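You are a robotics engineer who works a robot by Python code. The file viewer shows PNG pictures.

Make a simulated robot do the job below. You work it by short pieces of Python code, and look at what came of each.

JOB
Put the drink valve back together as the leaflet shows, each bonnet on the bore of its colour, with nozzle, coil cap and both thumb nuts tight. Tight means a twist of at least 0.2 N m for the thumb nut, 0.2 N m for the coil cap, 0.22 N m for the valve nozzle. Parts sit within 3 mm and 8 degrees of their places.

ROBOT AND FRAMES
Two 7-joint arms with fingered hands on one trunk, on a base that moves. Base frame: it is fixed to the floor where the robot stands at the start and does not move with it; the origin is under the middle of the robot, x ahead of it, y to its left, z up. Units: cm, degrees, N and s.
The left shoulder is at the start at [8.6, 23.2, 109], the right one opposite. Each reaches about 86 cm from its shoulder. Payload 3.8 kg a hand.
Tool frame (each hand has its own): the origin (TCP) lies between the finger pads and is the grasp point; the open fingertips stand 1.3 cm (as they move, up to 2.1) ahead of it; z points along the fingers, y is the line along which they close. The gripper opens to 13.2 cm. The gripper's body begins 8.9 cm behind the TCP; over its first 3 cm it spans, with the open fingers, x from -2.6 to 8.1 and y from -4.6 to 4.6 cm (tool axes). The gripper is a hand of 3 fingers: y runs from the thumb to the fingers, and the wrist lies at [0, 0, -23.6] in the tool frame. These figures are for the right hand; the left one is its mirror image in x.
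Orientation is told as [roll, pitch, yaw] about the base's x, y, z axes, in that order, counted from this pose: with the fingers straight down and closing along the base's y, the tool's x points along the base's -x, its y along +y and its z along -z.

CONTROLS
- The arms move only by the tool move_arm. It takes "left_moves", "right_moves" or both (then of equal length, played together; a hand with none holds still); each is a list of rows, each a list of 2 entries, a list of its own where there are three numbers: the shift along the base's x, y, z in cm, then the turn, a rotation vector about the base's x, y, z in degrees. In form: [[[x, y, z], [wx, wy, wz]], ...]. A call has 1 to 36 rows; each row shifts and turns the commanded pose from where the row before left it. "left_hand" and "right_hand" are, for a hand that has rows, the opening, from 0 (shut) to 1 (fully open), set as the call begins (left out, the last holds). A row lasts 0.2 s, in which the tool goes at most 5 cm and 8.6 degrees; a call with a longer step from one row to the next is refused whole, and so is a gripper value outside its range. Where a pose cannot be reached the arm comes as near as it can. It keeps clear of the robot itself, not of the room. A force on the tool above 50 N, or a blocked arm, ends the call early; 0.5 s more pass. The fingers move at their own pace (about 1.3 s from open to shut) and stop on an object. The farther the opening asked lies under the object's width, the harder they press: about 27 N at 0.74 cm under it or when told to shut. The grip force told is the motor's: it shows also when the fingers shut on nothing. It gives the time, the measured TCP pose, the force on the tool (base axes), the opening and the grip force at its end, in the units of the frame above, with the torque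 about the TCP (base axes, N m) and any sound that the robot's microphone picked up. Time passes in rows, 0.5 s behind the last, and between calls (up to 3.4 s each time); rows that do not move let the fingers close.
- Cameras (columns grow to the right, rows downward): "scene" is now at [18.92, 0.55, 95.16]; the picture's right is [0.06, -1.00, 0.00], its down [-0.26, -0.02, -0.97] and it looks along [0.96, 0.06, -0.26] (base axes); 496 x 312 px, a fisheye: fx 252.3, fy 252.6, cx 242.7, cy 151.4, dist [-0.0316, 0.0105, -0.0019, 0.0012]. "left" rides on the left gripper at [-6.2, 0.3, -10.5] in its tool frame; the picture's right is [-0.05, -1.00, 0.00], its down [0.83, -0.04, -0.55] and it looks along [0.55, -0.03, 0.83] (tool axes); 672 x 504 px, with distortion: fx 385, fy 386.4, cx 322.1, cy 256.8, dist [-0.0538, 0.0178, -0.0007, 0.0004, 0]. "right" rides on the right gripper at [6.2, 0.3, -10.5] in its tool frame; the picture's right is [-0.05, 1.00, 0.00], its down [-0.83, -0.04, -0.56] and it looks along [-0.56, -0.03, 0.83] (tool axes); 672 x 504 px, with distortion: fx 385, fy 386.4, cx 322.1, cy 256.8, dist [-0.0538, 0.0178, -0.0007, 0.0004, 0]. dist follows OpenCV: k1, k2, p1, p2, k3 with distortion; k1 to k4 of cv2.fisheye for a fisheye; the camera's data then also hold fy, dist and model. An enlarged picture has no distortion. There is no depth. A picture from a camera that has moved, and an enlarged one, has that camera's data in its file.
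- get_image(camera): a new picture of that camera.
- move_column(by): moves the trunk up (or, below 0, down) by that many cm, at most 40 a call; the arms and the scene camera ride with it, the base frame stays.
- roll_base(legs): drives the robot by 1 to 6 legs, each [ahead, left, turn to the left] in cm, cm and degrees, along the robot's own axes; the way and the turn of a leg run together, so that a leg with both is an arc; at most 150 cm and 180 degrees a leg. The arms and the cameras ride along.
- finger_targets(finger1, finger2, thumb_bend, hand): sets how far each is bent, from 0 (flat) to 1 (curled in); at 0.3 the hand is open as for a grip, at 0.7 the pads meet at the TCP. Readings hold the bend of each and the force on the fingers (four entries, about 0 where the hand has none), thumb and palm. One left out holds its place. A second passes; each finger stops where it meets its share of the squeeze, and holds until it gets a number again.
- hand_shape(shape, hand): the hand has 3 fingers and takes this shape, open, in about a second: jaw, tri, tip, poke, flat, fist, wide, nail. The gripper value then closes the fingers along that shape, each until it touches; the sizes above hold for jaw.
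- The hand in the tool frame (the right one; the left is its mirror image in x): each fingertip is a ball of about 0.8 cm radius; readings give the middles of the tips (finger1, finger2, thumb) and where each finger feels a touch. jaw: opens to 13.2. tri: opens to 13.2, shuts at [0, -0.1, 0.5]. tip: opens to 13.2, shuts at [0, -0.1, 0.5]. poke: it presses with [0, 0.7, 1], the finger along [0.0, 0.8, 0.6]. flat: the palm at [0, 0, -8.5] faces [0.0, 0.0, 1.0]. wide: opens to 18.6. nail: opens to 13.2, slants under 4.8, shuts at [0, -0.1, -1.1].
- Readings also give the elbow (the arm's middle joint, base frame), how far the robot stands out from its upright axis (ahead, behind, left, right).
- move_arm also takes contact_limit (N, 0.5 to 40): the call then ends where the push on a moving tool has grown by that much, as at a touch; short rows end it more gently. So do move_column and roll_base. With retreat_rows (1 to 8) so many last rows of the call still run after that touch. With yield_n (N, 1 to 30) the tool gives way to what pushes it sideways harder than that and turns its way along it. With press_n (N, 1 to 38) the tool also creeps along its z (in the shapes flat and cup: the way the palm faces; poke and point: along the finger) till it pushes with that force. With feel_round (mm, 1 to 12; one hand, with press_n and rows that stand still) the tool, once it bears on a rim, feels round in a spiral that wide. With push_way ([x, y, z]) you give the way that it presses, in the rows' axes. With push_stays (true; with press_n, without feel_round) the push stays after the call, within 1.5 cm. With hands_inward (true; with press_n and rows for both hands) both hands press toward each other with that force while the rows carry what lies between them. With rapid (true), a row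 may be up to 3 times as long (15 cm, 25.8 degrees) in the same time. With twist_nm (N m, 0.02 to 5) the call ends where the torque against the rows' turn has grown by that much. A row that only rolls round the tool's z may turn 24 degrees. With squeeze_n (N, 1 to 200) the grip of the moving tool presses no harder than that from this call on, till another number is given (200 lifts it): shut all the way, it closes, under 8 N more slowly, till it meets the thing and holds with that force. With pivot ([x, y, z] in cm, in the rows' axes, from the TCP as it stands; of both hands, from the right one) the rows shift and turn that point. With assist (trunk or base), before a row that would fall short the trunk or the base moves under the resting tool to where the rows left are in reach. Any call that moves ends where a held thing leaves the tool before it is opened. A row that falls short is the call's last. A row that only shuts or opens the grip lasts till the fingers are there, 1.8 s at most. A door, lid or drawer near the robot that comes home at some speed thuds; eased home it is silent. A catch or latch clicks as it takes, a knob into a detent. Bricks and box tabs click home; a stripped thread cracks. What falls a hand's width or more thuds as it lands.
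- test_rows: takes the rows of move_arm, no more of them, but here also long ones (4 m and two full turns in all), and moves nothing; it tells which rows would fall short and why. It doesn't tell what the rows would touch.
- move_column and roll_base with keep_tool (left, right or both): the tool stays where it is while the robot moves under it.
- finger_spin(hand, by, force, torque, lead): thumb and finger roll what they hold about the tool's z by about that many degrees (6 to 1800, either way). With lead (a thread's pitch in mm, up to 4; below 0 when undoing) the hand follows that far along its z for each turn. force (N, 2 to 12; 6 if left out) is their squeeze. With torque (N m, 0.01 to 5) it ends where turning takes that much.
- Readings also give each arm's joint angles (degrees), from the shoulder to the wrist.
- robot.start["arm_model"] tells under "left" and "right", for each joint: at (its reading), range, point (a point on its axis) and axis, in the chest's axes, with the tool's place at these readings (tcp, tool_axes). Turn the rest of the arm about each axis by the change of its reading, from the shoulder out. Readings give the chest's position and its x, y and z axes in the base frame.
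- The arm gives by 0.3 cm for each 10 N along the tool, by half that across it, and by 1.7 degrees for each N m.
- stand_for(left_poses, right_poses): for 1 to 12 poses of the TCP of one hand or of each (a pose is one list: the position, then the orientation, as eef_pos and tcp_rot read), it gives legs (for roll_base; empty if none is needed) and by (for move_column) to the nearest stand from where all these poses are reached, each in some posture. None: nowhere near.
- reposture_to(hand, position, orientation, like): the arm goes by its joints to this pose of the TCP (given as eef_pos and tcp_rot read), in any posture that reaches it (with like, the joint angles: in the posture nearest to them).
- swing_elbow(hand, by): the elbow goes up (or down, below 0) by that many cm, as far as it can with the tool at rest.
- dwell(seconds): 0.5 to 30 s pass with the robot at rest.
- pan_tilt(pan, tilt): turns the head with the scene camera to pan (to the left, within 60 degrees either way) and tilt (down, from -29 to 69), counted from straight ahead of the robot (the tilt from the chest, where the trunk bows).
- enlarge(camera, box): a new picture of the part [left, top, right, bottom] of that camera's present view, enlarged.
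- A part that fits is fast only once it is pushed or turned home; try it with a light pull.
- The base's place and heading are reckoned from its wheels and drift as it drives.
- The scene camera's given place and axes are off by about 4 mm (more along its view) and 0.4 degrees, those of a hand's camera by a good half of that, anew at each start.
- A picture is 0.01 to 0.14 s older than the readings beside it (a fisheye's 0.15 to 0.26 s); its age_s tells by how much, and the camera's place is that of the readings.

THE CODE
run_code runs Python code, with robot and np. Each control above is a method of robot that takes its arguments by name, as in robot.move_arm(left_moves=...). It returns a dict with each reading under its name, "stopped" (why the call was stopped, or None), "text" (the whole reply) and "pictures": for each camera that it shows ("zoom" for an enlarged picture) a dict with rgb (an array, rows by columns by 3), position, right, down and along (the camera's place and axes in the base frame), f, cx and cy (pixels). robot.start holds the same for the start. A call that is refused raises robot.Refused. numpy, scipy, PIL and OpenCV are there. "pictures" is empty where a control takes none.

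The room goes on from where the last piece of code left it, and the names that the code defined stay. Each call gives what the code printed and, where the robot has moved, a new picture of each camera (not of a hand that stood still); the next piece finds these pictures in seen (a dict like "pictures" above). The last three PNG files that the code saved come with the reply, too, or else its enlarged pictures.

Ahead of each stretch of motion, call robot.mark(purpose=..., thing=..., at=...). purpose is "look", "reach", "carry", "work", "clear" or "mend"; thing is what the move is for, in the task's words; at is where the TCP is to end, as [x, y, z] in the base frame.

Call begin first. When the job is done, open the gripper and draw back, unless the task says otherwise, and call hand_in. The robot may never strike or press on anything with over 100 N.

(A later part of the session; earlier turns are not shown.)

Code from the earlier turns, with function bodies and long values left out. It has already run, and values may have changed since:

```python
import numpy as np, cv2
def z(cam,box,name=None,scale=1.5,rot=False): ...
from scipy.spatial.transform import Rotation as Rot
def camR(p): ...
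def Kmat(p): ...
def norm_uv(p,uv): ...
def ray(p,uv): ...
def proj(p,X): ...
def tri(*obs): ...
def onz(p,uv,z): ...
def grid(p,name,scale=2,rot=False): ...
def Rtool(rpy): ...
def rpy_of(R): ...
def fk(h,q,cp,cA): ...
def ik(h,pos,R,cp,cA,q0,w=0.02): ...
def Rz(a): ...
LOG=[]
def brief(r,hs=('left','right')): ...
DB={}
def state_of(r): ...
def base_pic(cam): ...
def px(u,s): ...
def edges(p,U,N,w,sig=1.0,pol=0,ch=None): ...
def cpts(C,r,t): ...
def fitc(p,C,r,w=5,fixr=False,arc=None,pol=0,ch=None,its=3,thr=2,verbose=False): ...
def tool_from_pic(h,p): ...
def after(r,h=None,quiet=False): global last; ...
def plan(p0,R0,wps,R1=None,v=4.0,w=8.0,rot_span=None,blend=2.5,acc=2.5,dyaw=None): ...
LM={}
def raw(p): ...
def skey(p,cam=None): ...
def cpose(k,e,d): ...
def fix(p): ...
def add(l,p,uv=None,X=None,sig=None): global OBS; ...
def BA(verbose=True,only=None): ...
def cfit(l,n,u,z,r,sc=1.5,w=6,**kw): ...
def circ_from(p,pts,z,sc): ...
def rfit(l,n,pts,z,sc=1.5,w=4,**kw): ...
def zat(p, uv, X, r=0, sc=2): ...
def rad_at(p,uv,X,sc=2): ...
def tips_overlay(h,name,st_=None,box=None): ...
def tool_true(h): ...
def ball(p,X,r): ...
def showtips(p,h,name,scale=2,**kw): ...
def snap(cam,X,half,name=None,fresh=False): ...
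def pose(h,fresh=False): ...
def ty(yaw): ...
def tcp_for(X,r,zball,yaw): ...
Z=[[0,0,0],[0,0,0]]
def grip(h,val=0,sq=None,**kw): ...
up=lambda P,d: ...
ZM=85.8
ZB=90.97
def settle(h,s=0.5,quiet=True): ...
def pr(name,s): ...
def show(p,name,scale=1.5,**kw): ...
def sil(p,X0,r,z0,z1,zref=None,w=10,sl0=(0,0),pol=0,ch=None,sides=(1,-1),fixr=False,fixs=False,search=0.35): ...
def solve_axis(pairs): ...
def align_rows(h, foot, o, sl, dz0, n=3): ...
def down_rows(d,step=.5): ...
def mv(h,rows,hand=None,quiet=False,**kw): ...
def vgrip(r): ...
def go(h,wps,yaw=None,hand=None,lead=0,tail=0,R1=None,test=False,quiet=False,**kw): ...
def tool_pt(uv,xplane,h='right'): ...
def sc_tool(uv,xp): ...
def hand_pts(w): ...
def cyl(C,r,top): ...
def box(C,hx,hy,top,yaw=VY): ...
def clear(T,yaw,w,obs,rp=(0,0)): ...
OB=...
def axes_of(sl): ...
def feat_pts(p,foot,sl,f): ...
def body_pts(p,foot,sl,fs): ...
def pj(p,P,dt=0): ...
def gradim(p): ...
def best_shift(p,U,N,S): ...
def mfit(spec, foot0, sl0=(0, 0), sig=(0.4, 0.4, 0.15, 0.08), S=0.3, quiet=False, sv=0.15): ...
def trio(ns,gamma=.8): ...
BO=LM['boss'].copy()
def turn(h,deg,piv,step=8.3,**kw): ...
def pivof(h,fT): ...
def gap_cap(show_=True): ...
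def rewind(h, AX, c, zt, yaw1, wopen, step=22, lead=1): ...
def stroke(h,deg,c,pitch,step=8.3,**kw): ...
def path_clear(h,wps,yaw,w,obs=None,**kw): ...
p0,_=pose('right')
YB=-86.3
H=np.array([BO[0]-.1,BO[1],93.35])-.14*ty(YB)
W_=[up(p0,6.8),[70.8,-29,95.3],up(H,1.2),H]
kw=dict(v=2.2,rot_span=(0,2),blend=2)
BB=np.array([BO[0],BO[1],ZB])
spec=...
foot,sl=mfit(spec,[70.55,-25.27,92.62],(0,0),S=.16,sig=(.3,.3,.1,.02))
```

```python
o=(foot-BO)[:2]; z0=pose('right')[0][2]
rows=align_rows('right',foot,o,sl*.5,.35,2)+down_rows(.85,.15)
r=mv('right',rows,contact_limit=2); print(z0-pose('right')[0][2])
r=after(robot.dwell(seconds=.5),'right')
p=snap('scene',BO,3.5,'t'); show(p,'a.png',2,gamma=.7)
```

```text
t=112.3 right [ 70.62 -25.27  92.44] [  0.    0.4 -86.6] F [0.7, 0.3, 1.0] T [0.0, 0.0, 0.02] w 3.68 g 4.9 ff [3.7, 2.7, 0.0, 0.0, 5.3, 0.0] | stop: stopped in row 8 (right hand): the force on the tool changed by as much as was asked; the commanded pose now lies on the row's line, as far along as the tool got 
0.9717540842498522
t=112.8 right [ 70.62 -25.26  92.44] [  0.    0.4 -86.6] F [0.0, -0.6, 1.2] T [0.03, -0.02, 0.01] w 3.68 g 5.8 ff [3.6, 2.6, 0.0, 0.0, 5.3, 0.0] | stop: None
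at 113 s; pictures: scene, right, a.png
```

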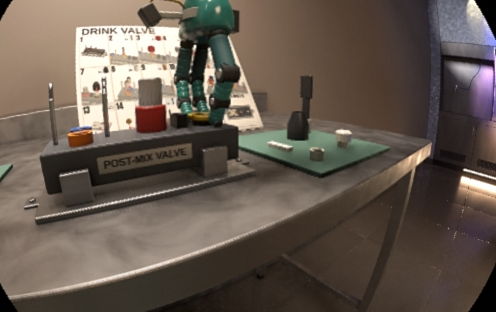

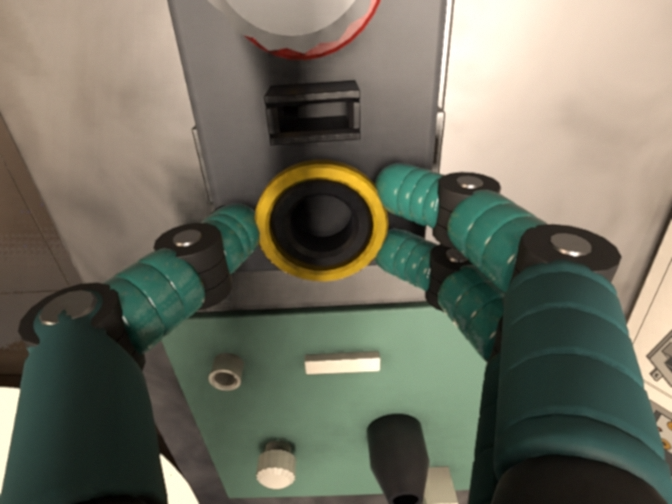

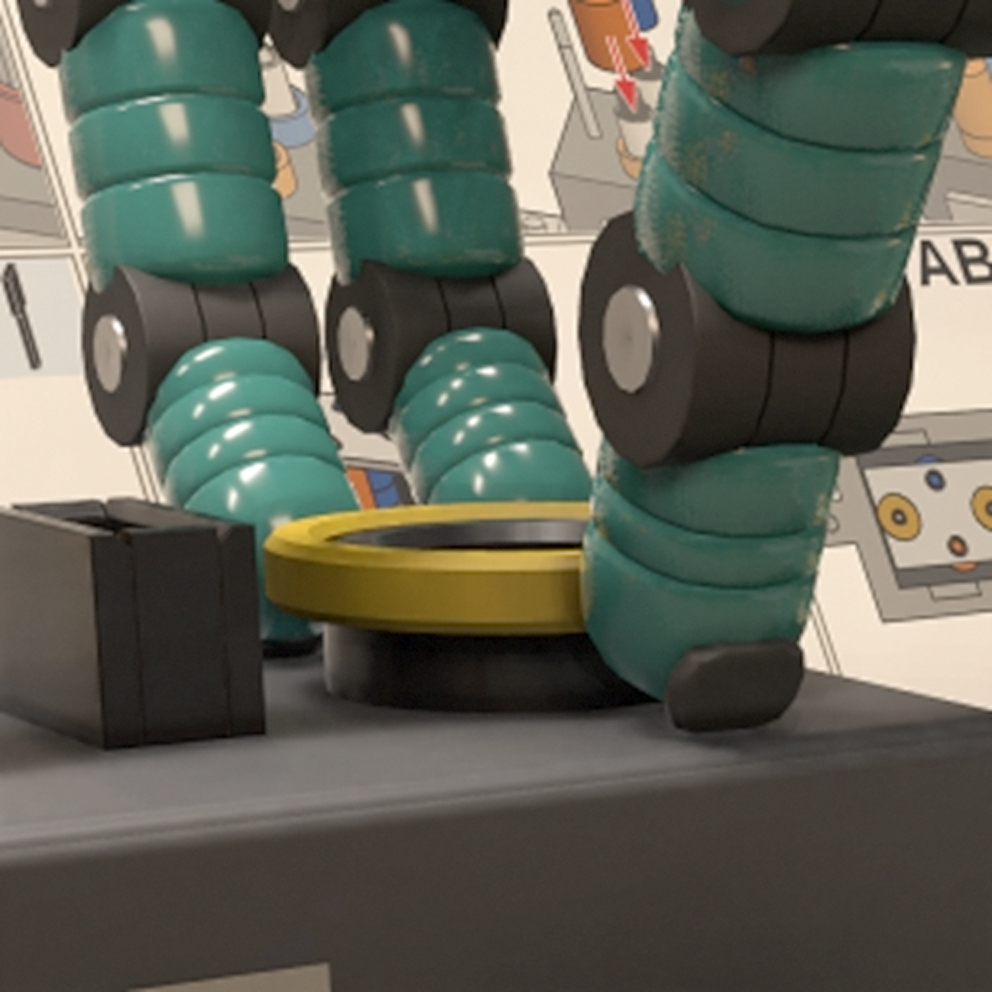

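```python
p0,_=pose('right')
robot.mark(purpose='clear',thing='O-ring',at=up(p0,2.5).round(1).tolist())
r=mv('right',[[[0,0,.05],[0,0,0]],Z,Z,[[0,0,.7],[0,0,0]],[[0,0,1.1],[0,0,0]],[[0,0,.7],[0,0,0]]],hand=4.7/13.2)
p=snap('scene',BO,3.5,'t'); show(p,'a.png',2,gamma=.7)
```

```text
t=114.9 right [ 70.5  -25.26  94.92] [  0.    0.4 -86.6] F [0.4, 0.3, -0.1] T [0.04, 0.01, 0.0] w 4.57 g 0.0 ff [0.0, 0.0, 0.1, 0.0, 0.0, 0.0] | stop: None
at 115 s; pictures: scene, right, a.png
```

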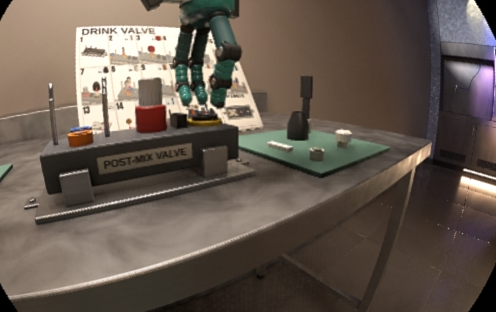

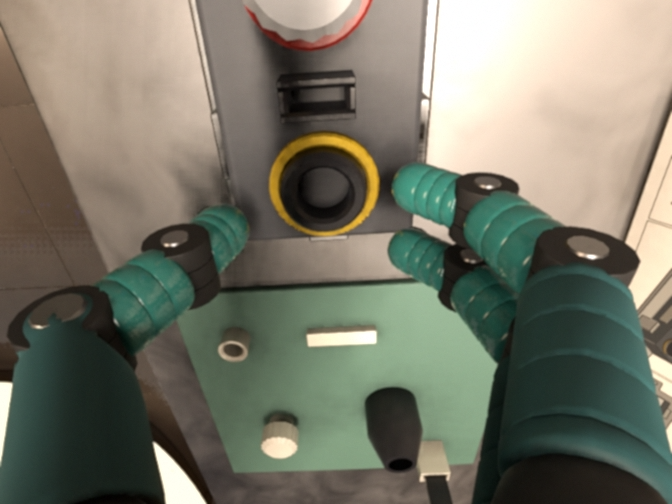

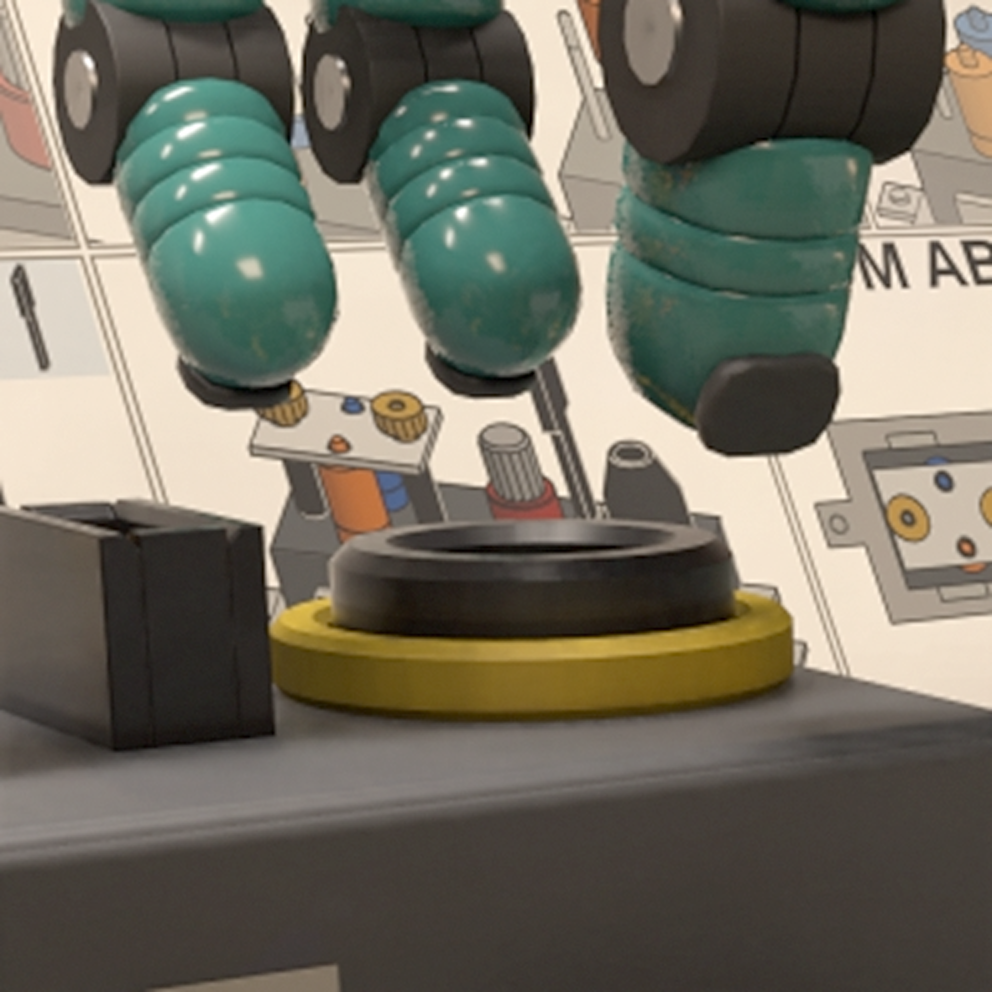

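```python
A=DB['S2a']; DF=np.array([67.246,-49.092,88.56])
print('head r',rad_at(A,(719,450),DF),'z shoulder',zat(A,(630,447),DF,1.45),'head bottom',zat(A,(625,528),DF,1.45),'stem r',rad_at(A,(674,555),DF),'mat',zat(A,(620,588),DF,.95))
T=tcp_for(DF,1.48,87.62,YB); print(T,vgrip(1.48))
p0,_=pose('right')
W_=[[69.8,-31,95.6],up(T,6),up(T,2.6)]; kw=dict(v=2.8)
path_clear('right',W_+[T],YB,4.2,**kw)
robot.mark(purpose='reach',thing='diffuser',at=T.round(1).tolist())
r=go('right',W_,yaw=YB,hand=4.1/13.2,tail=1,**kw)
p=snap('right',DF,3.0,'R11'); c=fitc(p,DF,1.11,w=16); print(c,DF); show(p,'a.png',circ=[c[:2]])
```

```text
head r 1.473 z shoulder 88.261 head bottom 86.929 stem r 0.991 mat 85.814
[ 67.034 -49.106  88.07 ] (np.float64(0.21208567205802897), np.float64(2.5358286558839422))
14 rows; min clearance (1.85, 'boss', [70.3, -26.5, 95.1], -87)
t=117.9 right [ 67.07 -49.03  90.75] [ -0.3   0.1 -86. ] F [0.4, -0.3, -0.7] T [-0.02, 0.01, -0.03] w 4.24 g 0.0 ff [0.0, 0.0, 0.1, 0.0, 0.0, 0.0] | stop: None 
(array([ 67.357, -49.108,  88.56 ]), 1.191, 0.17) [ 67.246 -49.092  88.56 ]
at 118 s; pictures: scene, right, a.png
```

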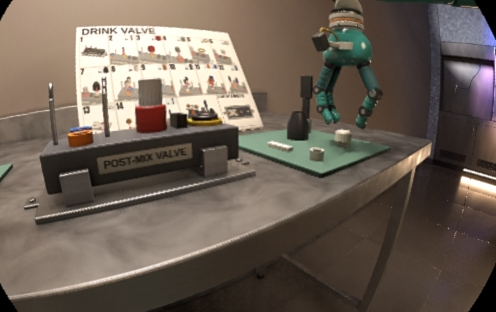

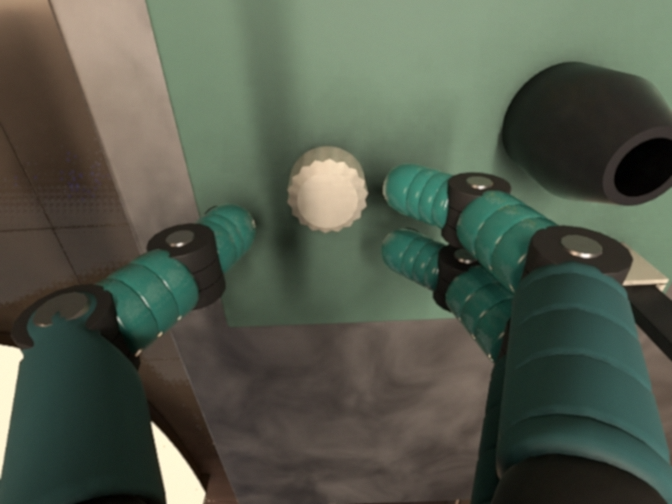

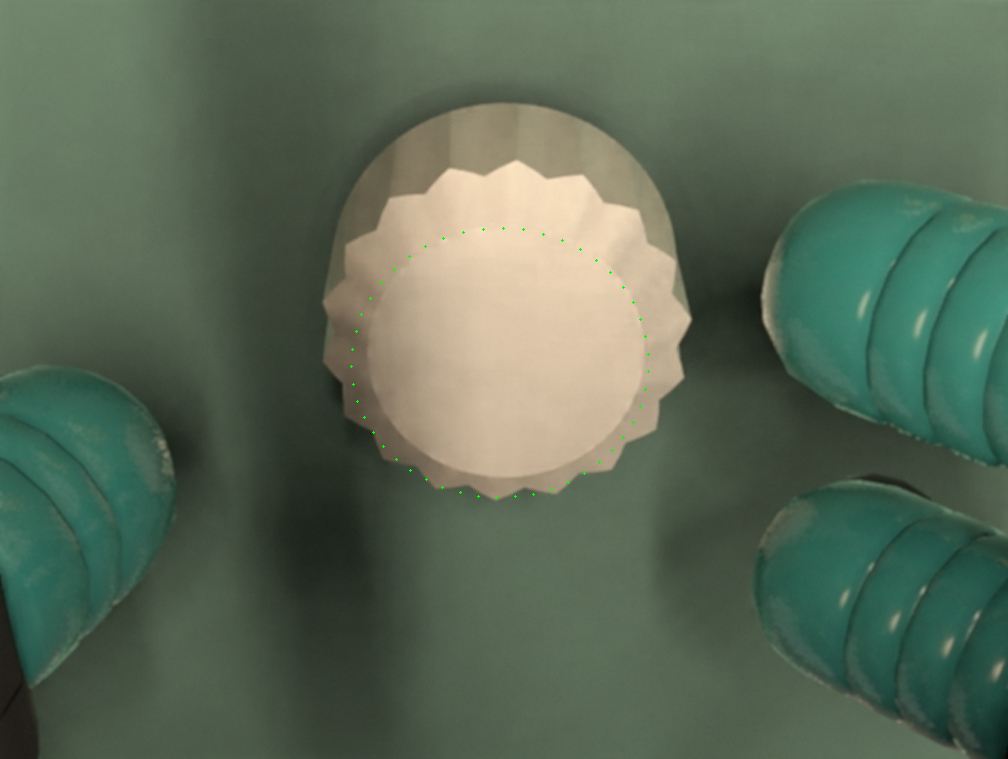

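```python
C,rr=rfit(None,'R11',[(367,352),(645,352),(506,477),(506,228)],88.56)
T=tcp_for(C,1.48,87.62,YB)
r=go('right',[T],yaw=YB,v=.5,acc=1,contact_limit=2.5); assert not r['stopped']
r=grip('right',0,6); assert 1.9<r['right_width']<2.8
p0,_=pose('right'); dz=p0[2]-ZM
H=np.array([BO[0],BO[1],92.65+dz])-.22*ty(YB)
robot.mark(purpose='carry',thing='diffuser into the boss',at=[round(H[0],1),round(H[1],1),93.3])
r=go('right',[up(p0,5.5),[70,-29,96.2],up(H,.9),H],yaw=YB,v=2.6,tail=2,blend=2)
for c_,n,hs in(('scene','S12',3.6),('right','R12',3.2)): snap(c_,up(BO,.8),hs,n)
RB_S=[(BB,[('s',1.635,.6,.9),('s',2.15,.1,.42,(1,)),('c',.02,2.12,[(-70,80)])])]
spec={'S12':{'part':[('s',.99,.1,.9),('c',0,.95,[(-70,70)]),('c',1.12,1.47,[(-80,-10)])],'ref':RB_S},
'R12':{'part':[('c',2.75,1.115,[(60,300)]),('c',1.12,1.47,[(-55,45)])],'ref':[(BB,[('c',.06,2.15,[(-60,45)]),('c',.46,1.69,[(-50,40)])])]}}
foot,sl=mfit(spec,[BO[0],BO[1],92.65],(0,0),S=.2,sig=(.3,.3,.1,.03)); print(foot-BO)
trio(['S12','R12'],gamma=.7)
```

```text
None R11 [ 67.401 -48.996  88.56 ] 1.107 0.8 (init [ 67.41 -49.01  88.56] 1.1 )
t=119.8 right [ 67.12 -49.    88.12] [  0.1  -0.1 -86.5] F [1.1, 0.7, 0.1] T [0.0, 0.02, 0.0] w 4.24 g 0.0 ff [0.1, 0.0, 0.0, 0.0, 0.0, 0.0] | stop: None 
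t=121.1 right [ 67.13 -48.99  88.12] [  0.1  -0.1 -86.5] F [0.3, -0.5, 0.1] T [0.0, 0.0, -0.01] w 2.42 g 4.4 ff [1.9, 1.5, 0.0, 0.0, 3.3, 0.1] | stop: None 
  tips [[1.16, 2.02, 0.43], [-1.25, 2.05, 0.48], [0.07, -1.99, 0.47]] [('right_touch', [[0.71, 1.51, 0.49], [-0.76, 1.46, 0.53], [-0.13, -1.36, 0.3]])]
t=124.5 right [ 70.41 -25.33  94.79] [  0.2  -0.2 -86.5] F [0.2, 0.0, -0.7] T [0.02, 0.0, -0.01] w 2.41 g 5.2 ff [2.0, 2.2, 0.1, 0.0, 4.1, 0.0] | stop: None 
foot [ 70.725 -25.324  92.518] +- [0.02 0.01 0.01] tilt [ 1.03 -0.98] +- [0.5 0.4]
 q [('S12', 'part', 0.69), ('S12', 'ref', 0.6), ('R12', 'part', 0.68), ('R12', 'ref', 0.92)] dcam [[-0.04, -0.04, -0.07], [0.05, -0.1, -0.21]]
[ 0.069 -0.088  0.486]
at 125 s; pictures: scene, right, a.png, b.png
```

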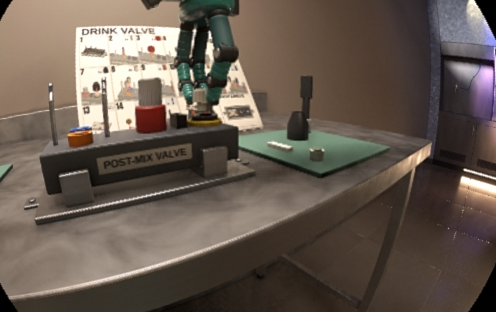

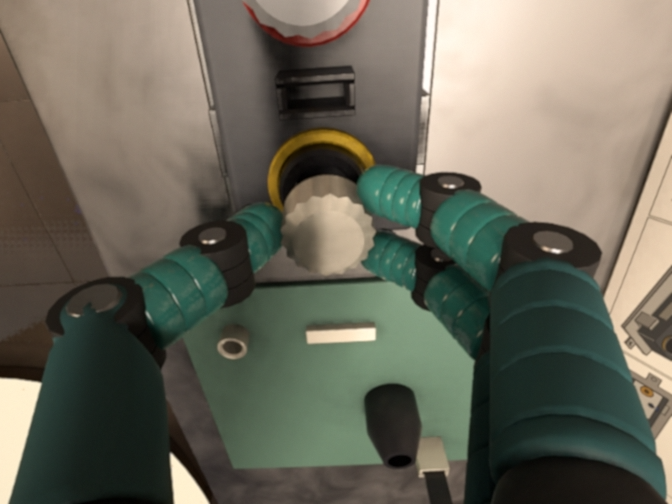

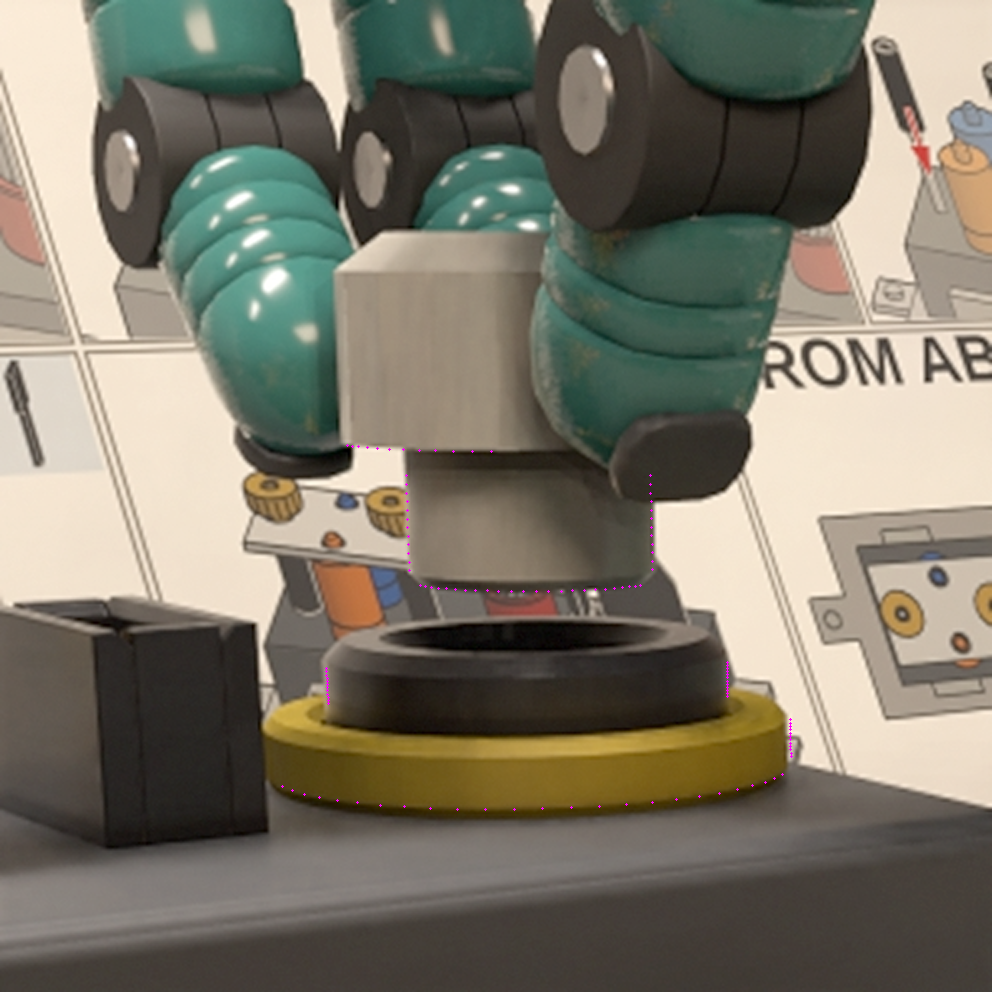

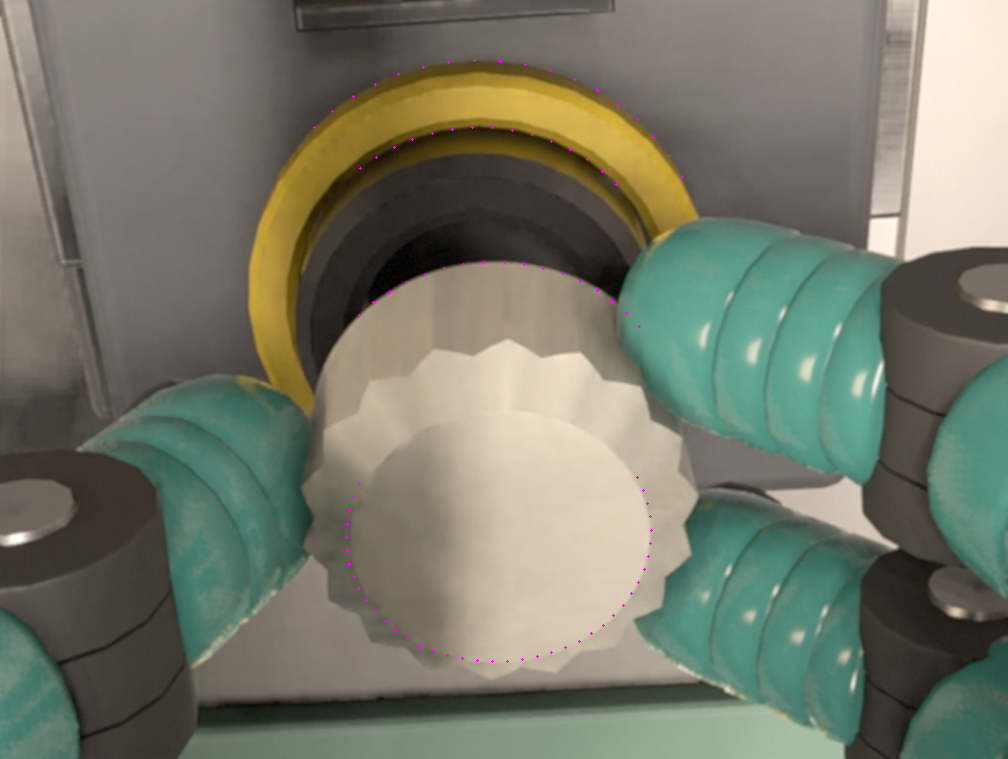

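```python
o=(foot-BO)[:2]*np.array([.7,.8]); z0=pose('right')[0][2]
rows=align_rows('right',foot,o,sl,.2,2)+down_rows(1.55,.22)
r=mv('right',rows,contact_limit=3); print(z0-pose('right')[0][2])
r=after(robot.dwell(seconds=.5),'right')
p=snap('scene',BO,3.5,'t'); show(p,'a.png',2,gamma=.7)
```

```text
t=126.5 right [ 70.38 -25.15  94.19] [  0.7  -1.3 -86.6] F [0.4, -0.5, 0.6] T [0.02, 0.0, -0.01] w 2.34 g 4.3 ff [1.9, 3.0, 0.0, 0.1, 4.7, 0.1] | stop: stopped in row 8 (right hand): the force on the tool changed by as much as was asked; the commanded pose now lies on the row's line, as far along as the tool got 
0.60198618455982
t=127.0 right [ 70.38 -25.15  94.19] [  0.7  -1.3 -86.6] F [0.4, 0.0, -0.7] T [-0.01, -0.02, -0.01] w 2.34 g 3.7 ff [2.1, 2.7, 0.1, 0.0, 4.3, 0.0] | stop: None
at 127 s; pictures: scene, right, a.png
```

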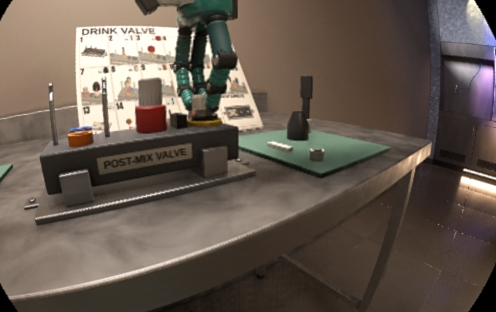

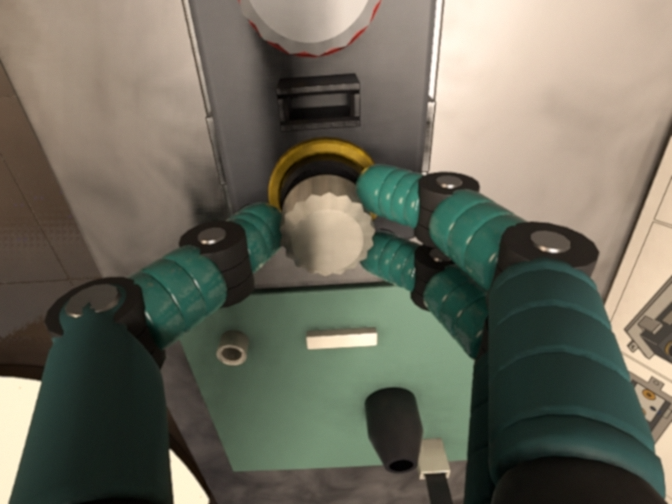

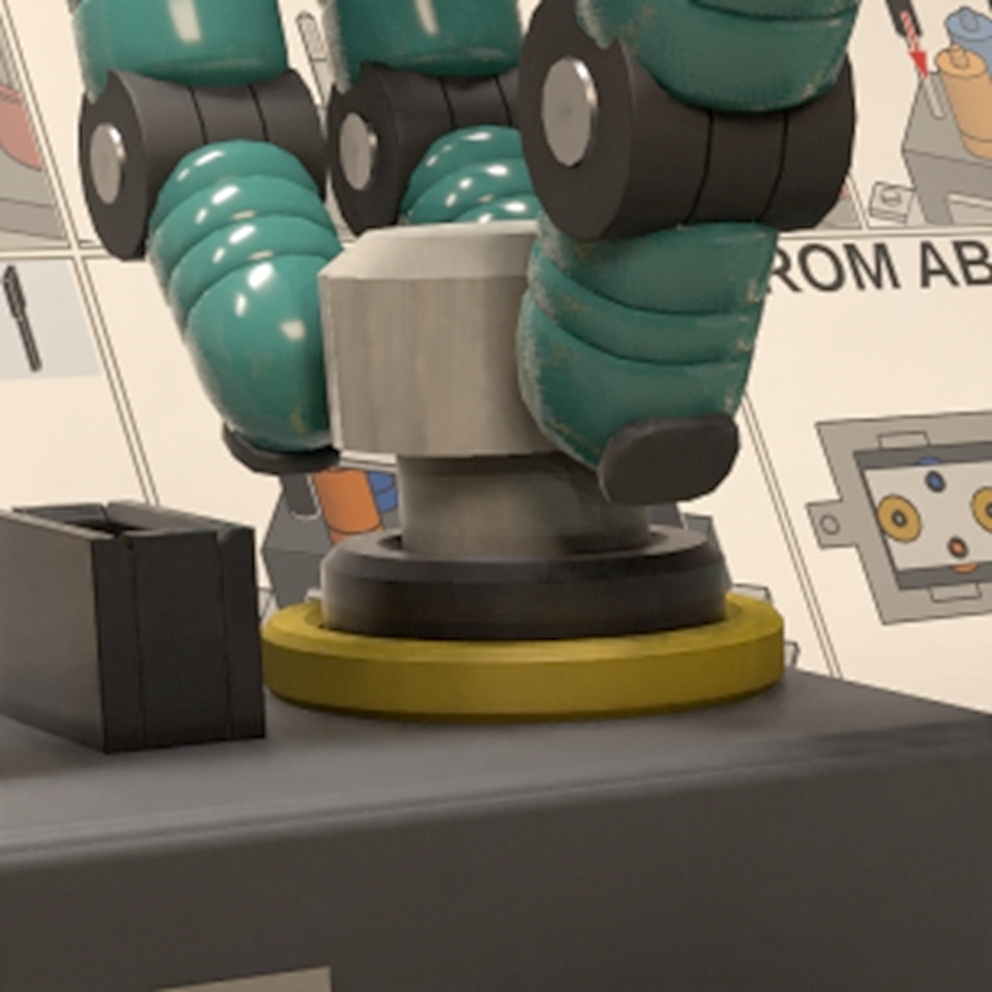

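```python
robot.mark(purpose='work',thing='diffuser: press it home',at=[70.4,-25.2,93.4])
r=grip('right',0,16)
z0=pose('right')[0][2]
r=mv('right',down_rows(.7,.1),contact_limit=9); print(z0-pose('right')[0][2]); print({k:v for k,v in r.items() if k not in LOG[2] and k not in('text','pictures')})
r=after(robot.dwell(seconds=.5),'right')
p=snap('scene',BO,3.5,'t'); show(p,'a.png',2,gamma=.7)
```

```text
t=127.8 right [ 70.38 -25.15  94.19] [  0.7  -1.3 -86.6] F [-0.8, -0.7, -0.4] T [0.0, -0.01, -0.04] w 2.32 g 10.9 ff [4.2, 5.8, 0.0, 0.1, 9.7, 0.0] | stop: None 
  tips [[1.29, 2.01, 0.65], [-1.21, 2.06, 0.37], [0.01, -1.83, 0.45]] [('right_touch', [[0.85, 1.56, 0.47], [-0.96, 1.48, 0.42], [-0.07, -1.17, 0.43]])]
t=129.4 right [ 70.37 -25.09  93.39] [  0.7  -1.1 -86.6] F [-1.0, 0.6, 0.8] T [0.02, 0.01, 0.0] w 2.32 g 11.4 ff [4.5, 5.8, 0.0, 0.1, 9.9, 0.0] | stop: None 
0.7914214537179163
{'right_touch': [[0.77, 1.54, 0.51], [-0.87, 1.49, 0.36], [-0.02, -1.22, 0.38]], "right joints allow a turn about the tool's z of": [100.0, -240.0]}
t=130.0 right [ 70.37 -25.09  93.39] [  0.7  -1.1 -86.6] F [-0.1, 0.5, 0.0] T [0.05, -0.02, -0.01] w 2.32 g 10.8 ff [4.5, 5.8, 0.0, 0.0, 9.9, 0.0] | stop: None
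at 130 s; pictures: scene, right, a.png
```

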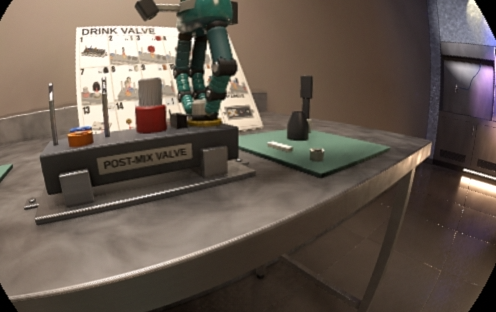

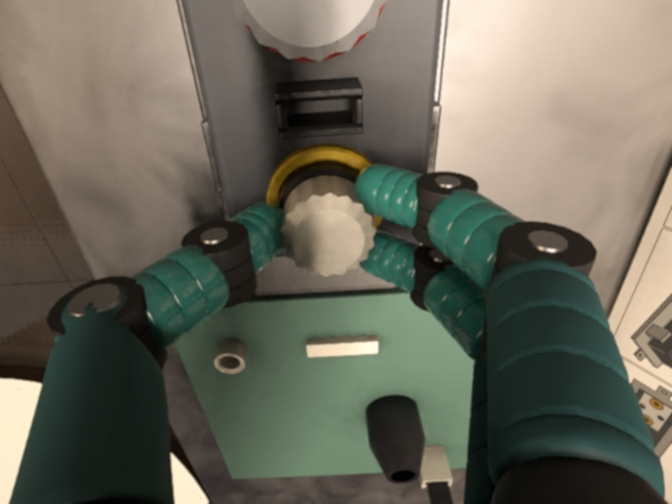

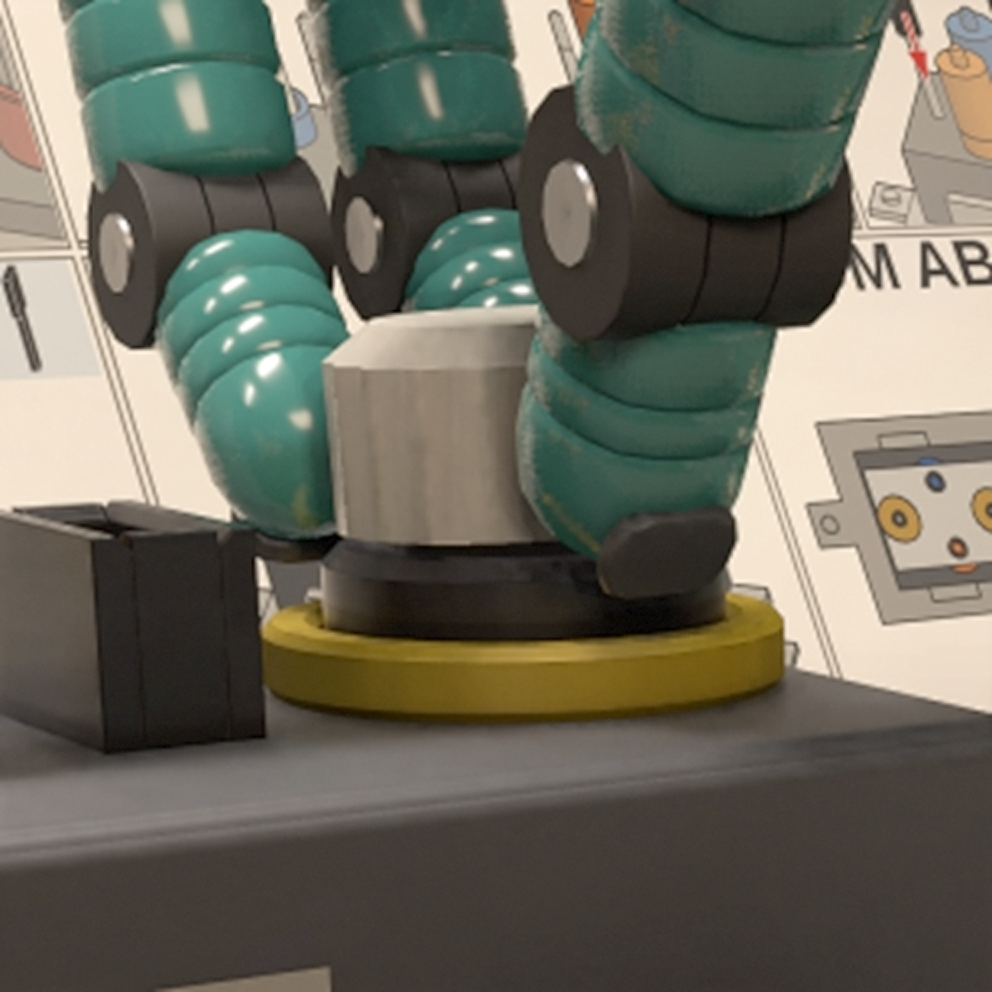

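```python
z0=pose('right')[0][2]
r=mv('right',down_rows(.4,.08),contact_limit=6); print(z0-pose('right')[0][2])
r=after(robot.dwell(seconds=.5),'right')
p=snap('scene',BO,3.5,'t'); show(p,'a.png',2,gamma=.7)
```

```text
t=131.3 right [ 70.41 -25.17  93.2 ] [  0.7  -1.2 -86.5] F [-1.5, 1.6, 5.0] T [0.03, -0.02, 0.0] w 2.25 g 16.0 ff [7.3, 8.0, 0.0, 0.0, 16.0, 0.0] | stop: None | SOUND ['snap']
0.19480710995308925
t=131.8 right [ 70.41 -25.17  93.19] [  0.7  -1.2 -86.5] F [-1.3, 0.8, 4.5] T [0.06, 0.02, 0.04] w 2.32 g 16.1 ff [7.4, 8.3, 0.0, 0.0, 16.2, 0.0] | stop: None
at 132 s; pictures: scene, a.png
```

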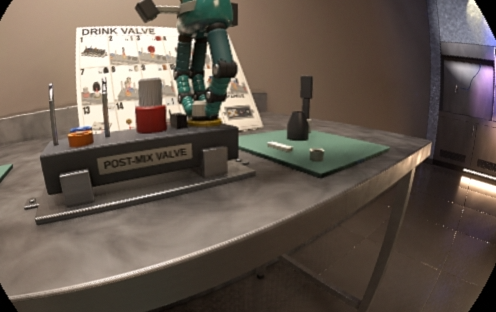

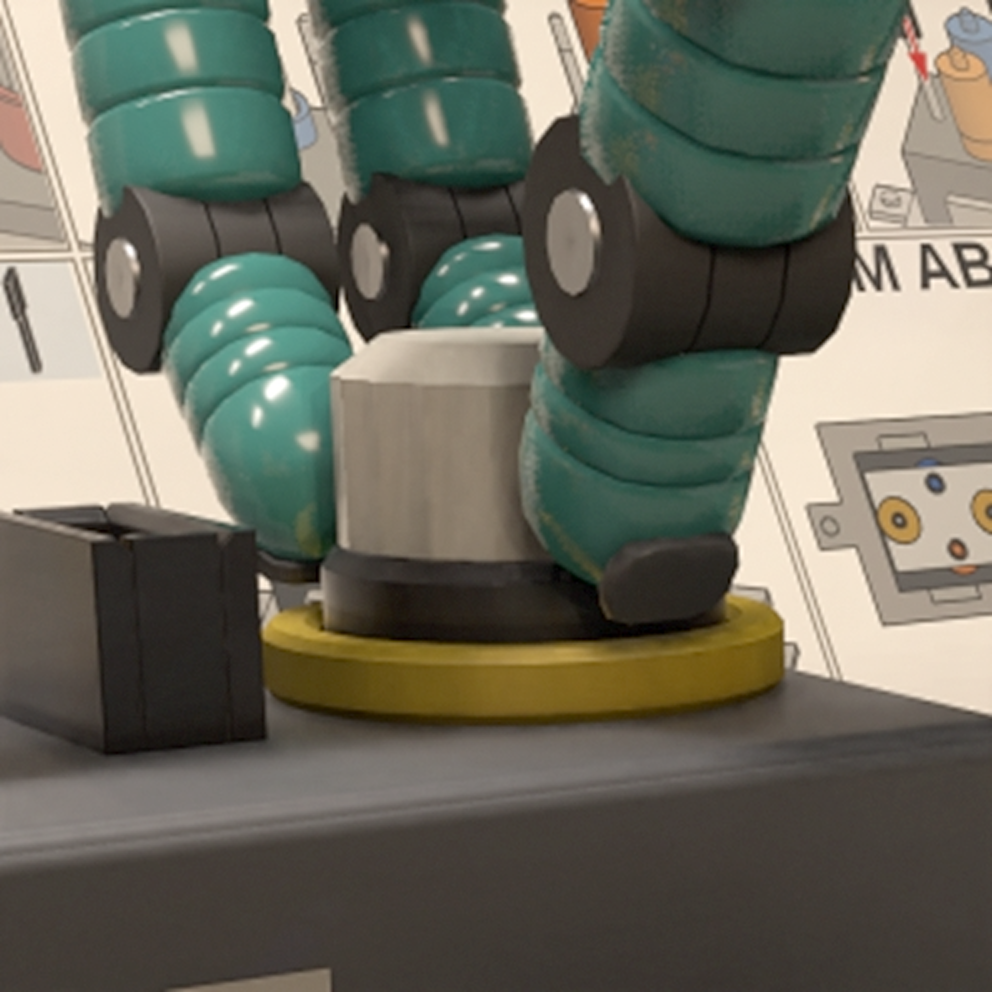

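```python
robot.mark(purpose='work',thing='diffuser: light pull to check the fit',at=[70.4,-25.2,93.4])
r=mv('right',down_rows(-.4,.14)+[Z,Z,Z])
p=snap('scene',BO,3.5,'t'); show(p,'a.png',2,gamma=.7)
```

```text
t=133.1 right [ 70.42 -25.17  93.23] [  0.6  -1.2 -86.5] F [-1.3, 0.9, -2.1] T [0.07, -0.01, -0.01] w 2.32 g 16.3 ff [7.3, 7.4, 0.0, 0.1, 15.6, 0.0] | stop: None
at 133 s; pictures: scene, a.png
```

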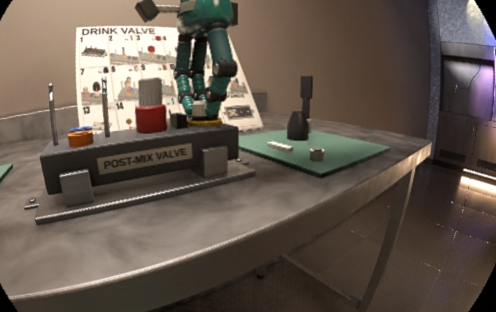

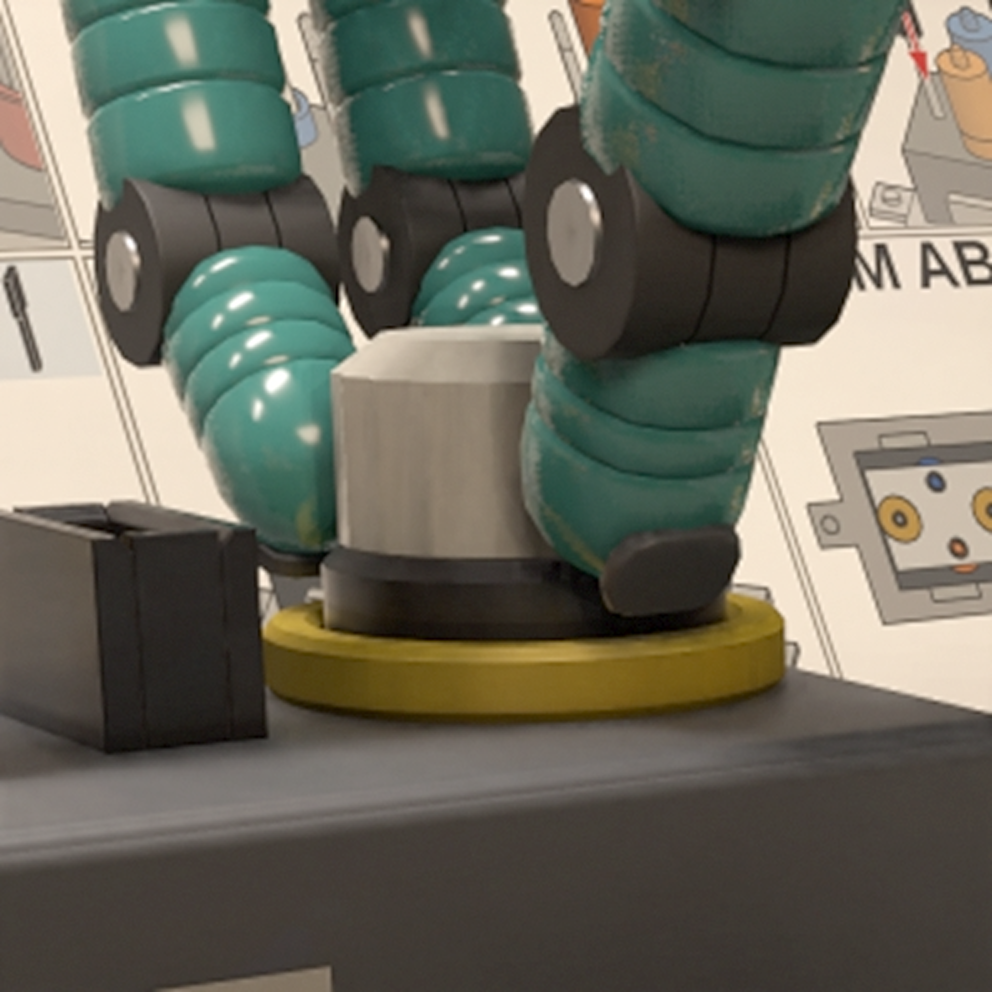

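```python
p0,R0_=pose('right'); AXB=(p0+R0_@[0,.24,.5])[:2]; print(AXB)
T=np.r_[AXB,93.1]-.14*ty(YB)
robot.mark(purpose='work',thing='O-ring: press it onto its seat',at=[round(T[0],1),round(T[1],1),92.7])
rows=[[[0,0,-.12],[0,0,0]],Z,[(T-p0+[0,0,.12]).tolist(),Rot.from_matrix(Rtool([0,0,YB])@R0_.T).as_rotvec(degrees=True).tolist()]]
r=mv('right',rows,hand=3.2/13.2)
r=mv('right',down_rows(.9,.1),contact_limit=7); print(r.get('right_touch'))
r=after(robot.dwell(seconds=.5),'right'); print(r.get('right_touch'))
p=snap('scene',BO,3.5,'t'); show(p,'a.png',2,gamma=.7)
```

```text
[ 70.667 -25.162]
t=134.2 right [ 70.52 -25.22  93.25] [  0.3  -0.1 -86.6] F [-0.3, 0.5, -0.6] T [0.02, 0.03, 0.02] w 2.99 g 0.1 ff [0.0, 0.1, 0.2, 0.0, 0.0, 0.1] | stop: None 
t=136.3 right [ 70.52 -25.16  92.54] [  0.4  -0.2 -86.5] F [0.8, 0.1, 3.3] T [0.01, 0.0, -0.02] w 3.23 g 0.1 ff [1.0, 1.2, 0.0, 0.0, 1.5, 0.0] | stop: None 
[[0.9, 1.93, 1.02], [-0.87, 1.97, 1.01], [0.14, -2.02, 0.88]]
t=136.8 right [ 70.51 -25.16  92.52] [  0.3  -0.2 -86.5] F [-0.7, -0.6, 3.6] T [0.01, -0.03, 0.01] w 3.29 g 0.0 ff [0.8, 1.2, 0.0, 0.0, 1.4, 0.0] | stop: None 
[[0.99, 1.97, 0.98], [-0.93, 2.03, 0.95], [0.14, -2.04, 0.92]]
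at 137 s; pictures: scene, right, a.png
```

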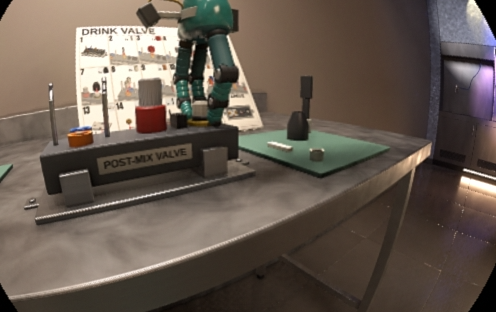

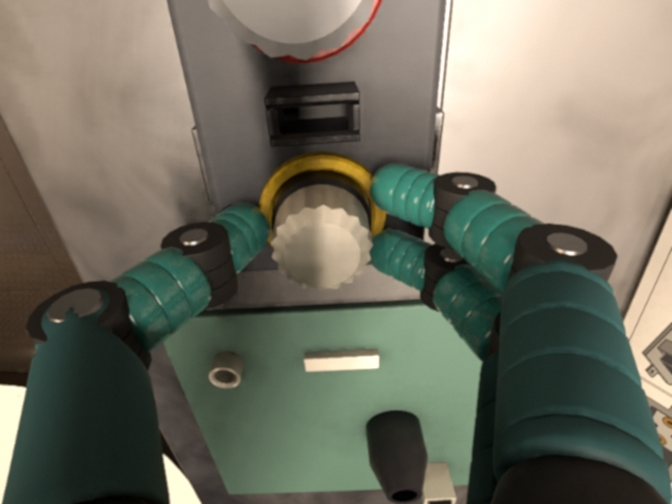

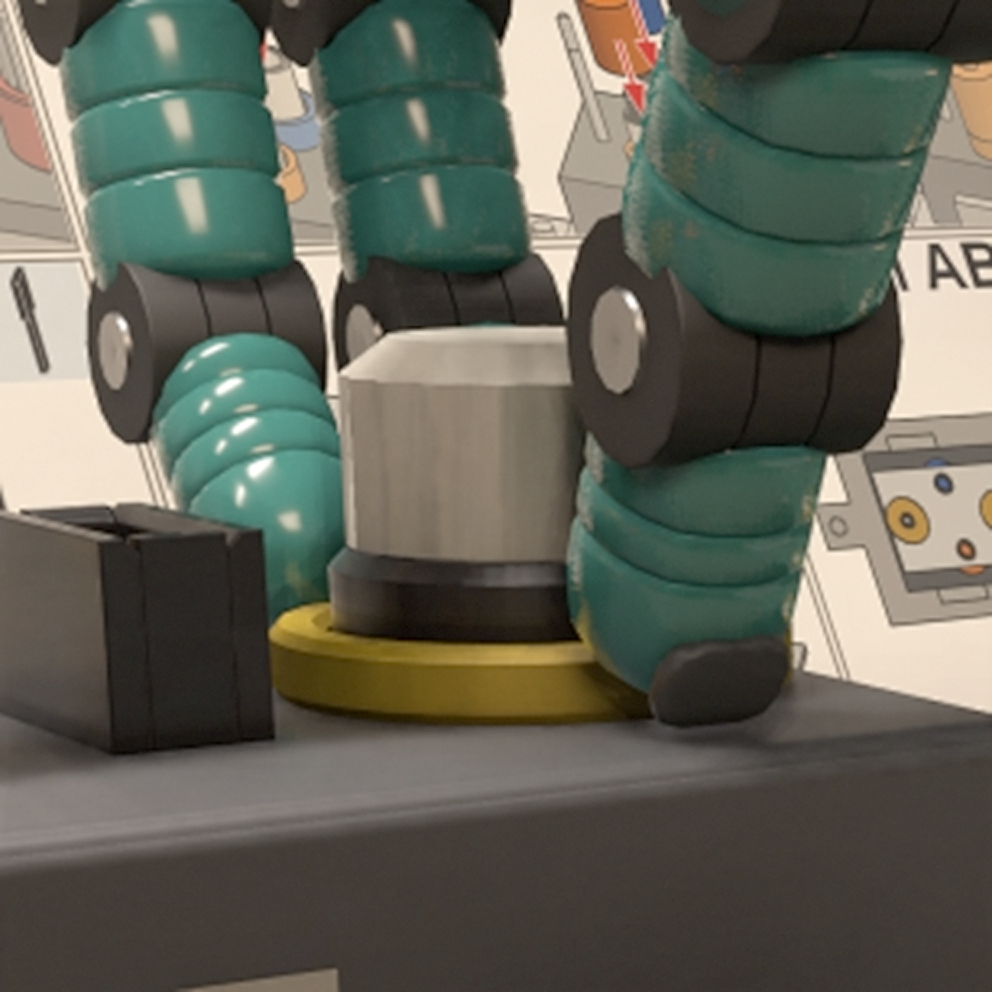

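```python
r=mv('right',down_rows(.25,.07)+[Z,Z],hand=2.75/13.2,contact_limit=6); print(r.get('right_touch'))
```

```text
t=138.2 right [ 70.49 -25.15  92.49] [  0.4  -0.2 -86.5] F [-0.1, -1.8, 9.6] T [-0.01, 0.03, 0.0] w 3.16 g 5.0 ff [2.4, 3.6, 0.0, 0.0, 7.2, 0.0] | stop: None 
[[0.92, 1.86, 0.91], [-0.85, 1.97, 0.95], [0.07, -1.81, 0.99]]
at 138 s; pictures: scene
```

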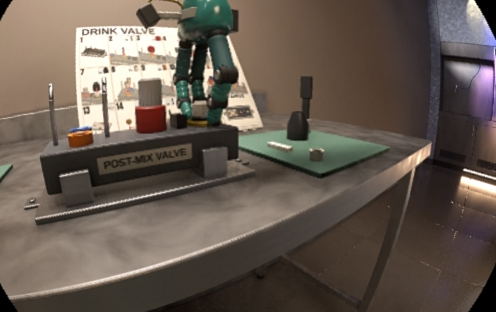

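```python
ob={k:OB[k] for k in('socket','cap','coil')}
for w_ in(3.75,4.7):
    print(w_,[(y,clear(np.r_[BO[:2],94.3]-.17*ty(y),y,w_,ob)[0]) for y in range(-180,180,10)])
```

```text
3.75 [(-180, 0.24), (-170, 0.28), (-160, 0.3), (-150, 0.34), (-140, 0.58), (-130, 0.89), (-120, 1.27), (-110, 1.69), (-100, 2.12), (-90, 1.77), (-80, 1.36), (-70, 0.97), (-60, 0.66), (-50, 0.36), (-40, 0.26), (-30, 0.25), (-20, 0.25), (-10, 0.24), (0, 0.26), (10, 0.25), (20, 0.23), (30, 0.25), (40, 0.25), (50, 0.27), (60, 0.44), (70, 0.74), (80, 1.08), (90, 1.47), (100, 1.89), (110, 1.99), (120, 1.57), (130, 1.16), (140, 0.79), (150, 0.52), (160, 0.3), (170, 0.3)]
4.7 [(-180, -0.05), (-170, 0.01), (-160, 0.3), (-150, 0.43), (-140, 0.62), (-130, 0.97), (-120, 1.39), (-110, 1.85), (-100, 2.31), (-90, 2.06), (-80, 1.6), (-70, 1.16), (-60, 0.76), (-50, 0.48), (-40, 0.25), (-30, 0.25), (-20, -0.04), (-10, -0.08), (0, 0.17), (10, 0.07), (20, -0.08), (30, 0.02), (40, 0.25), (50, 0.29), (60, 0.55), (70, 0.87), (80, 1.28), (90, 1.73), (100, 2.19), (110, 2.18), (120, 1.71), (130, 1.26), (140, 0.85), (150, 0.55), (160, 0.35), (170, 0.3)]
at 138 s; pictures: none, as the robot has not moved
```

```python
for zt in(94.4,95.0,95.5,96):
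    print(zt,min(clear(np.r_[BO[:2],zt]-.17*ty(y),y,4.6,ob)[0] for y in range(-180,180,4)),min(clear(np.r_[BO[:2],zt]-.17*ty(y),y,3.75,ob)[0] for y in range(-180,180,4)))
NZ=LM['nozzle'].copy(); YN=-50
T=tcp_for(NZ,2.125,88.17,YN); print(T,vgrip(2.125))
p0,_=pose('right')
OB['diff']=cyl(BO,1.48,93.75)
W_=[up(p0,3.6),[72.5,-33,96.8],up(T,7),up(T,3.2)]; kw=dict(v=2.6,rot_span=(1,3))
OB2={k:v for k,v in OB.items() if k not in('nozzle',)}
path_clear('right',W_+[T],YN,5.4,obs=OB2,**kw); print(clear(T,YN,5.4,{'l':OB['lever']}))
robot.mark(purpose='reach',thing='nozzle',at=T.round(1).tolist())
r=go('right',W_,yaw=YN,hand=5.4/13.2,lead=1,tail=1,**kw)
p=snap('right',NZ,3.6,'R13'); c=fitc(p,NZ,.88,w=16); print(c,NZ); show(p,'a.png',circ=[c[:2]],gamma=.6)
```

```text
94.4 -0.02 0.25
95.0 -0.0 0.32
95.5 0.04 0.33
96 0.18 0.46
[ 76.327 -46.835  88.62 ] (np.float64(0.16721769486339366), np.float64(3.9155646102732122))
15 rows; min clearance (0.33, 'body', [70.5, -25.1, 92.7], -86)
(4.64, 'l')
t=143.2 right [ 76.34 -46.91  91.39] [ -0.1   0.5 -49.9] F [-0.7, -0.4, -0.2] T [0.0, 0.03, 0.02] w 5.33 g 0.1 ff [0.0, 0.0, 0.1, 0.1, 0.1, 0.0] | stop: None 
(array([ 76.462, -46.557,  90.951]), 0.889, 0.97) [ 76.456 -46.727  90.951]
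at 143 s; pictures: scene, right, a.png
```

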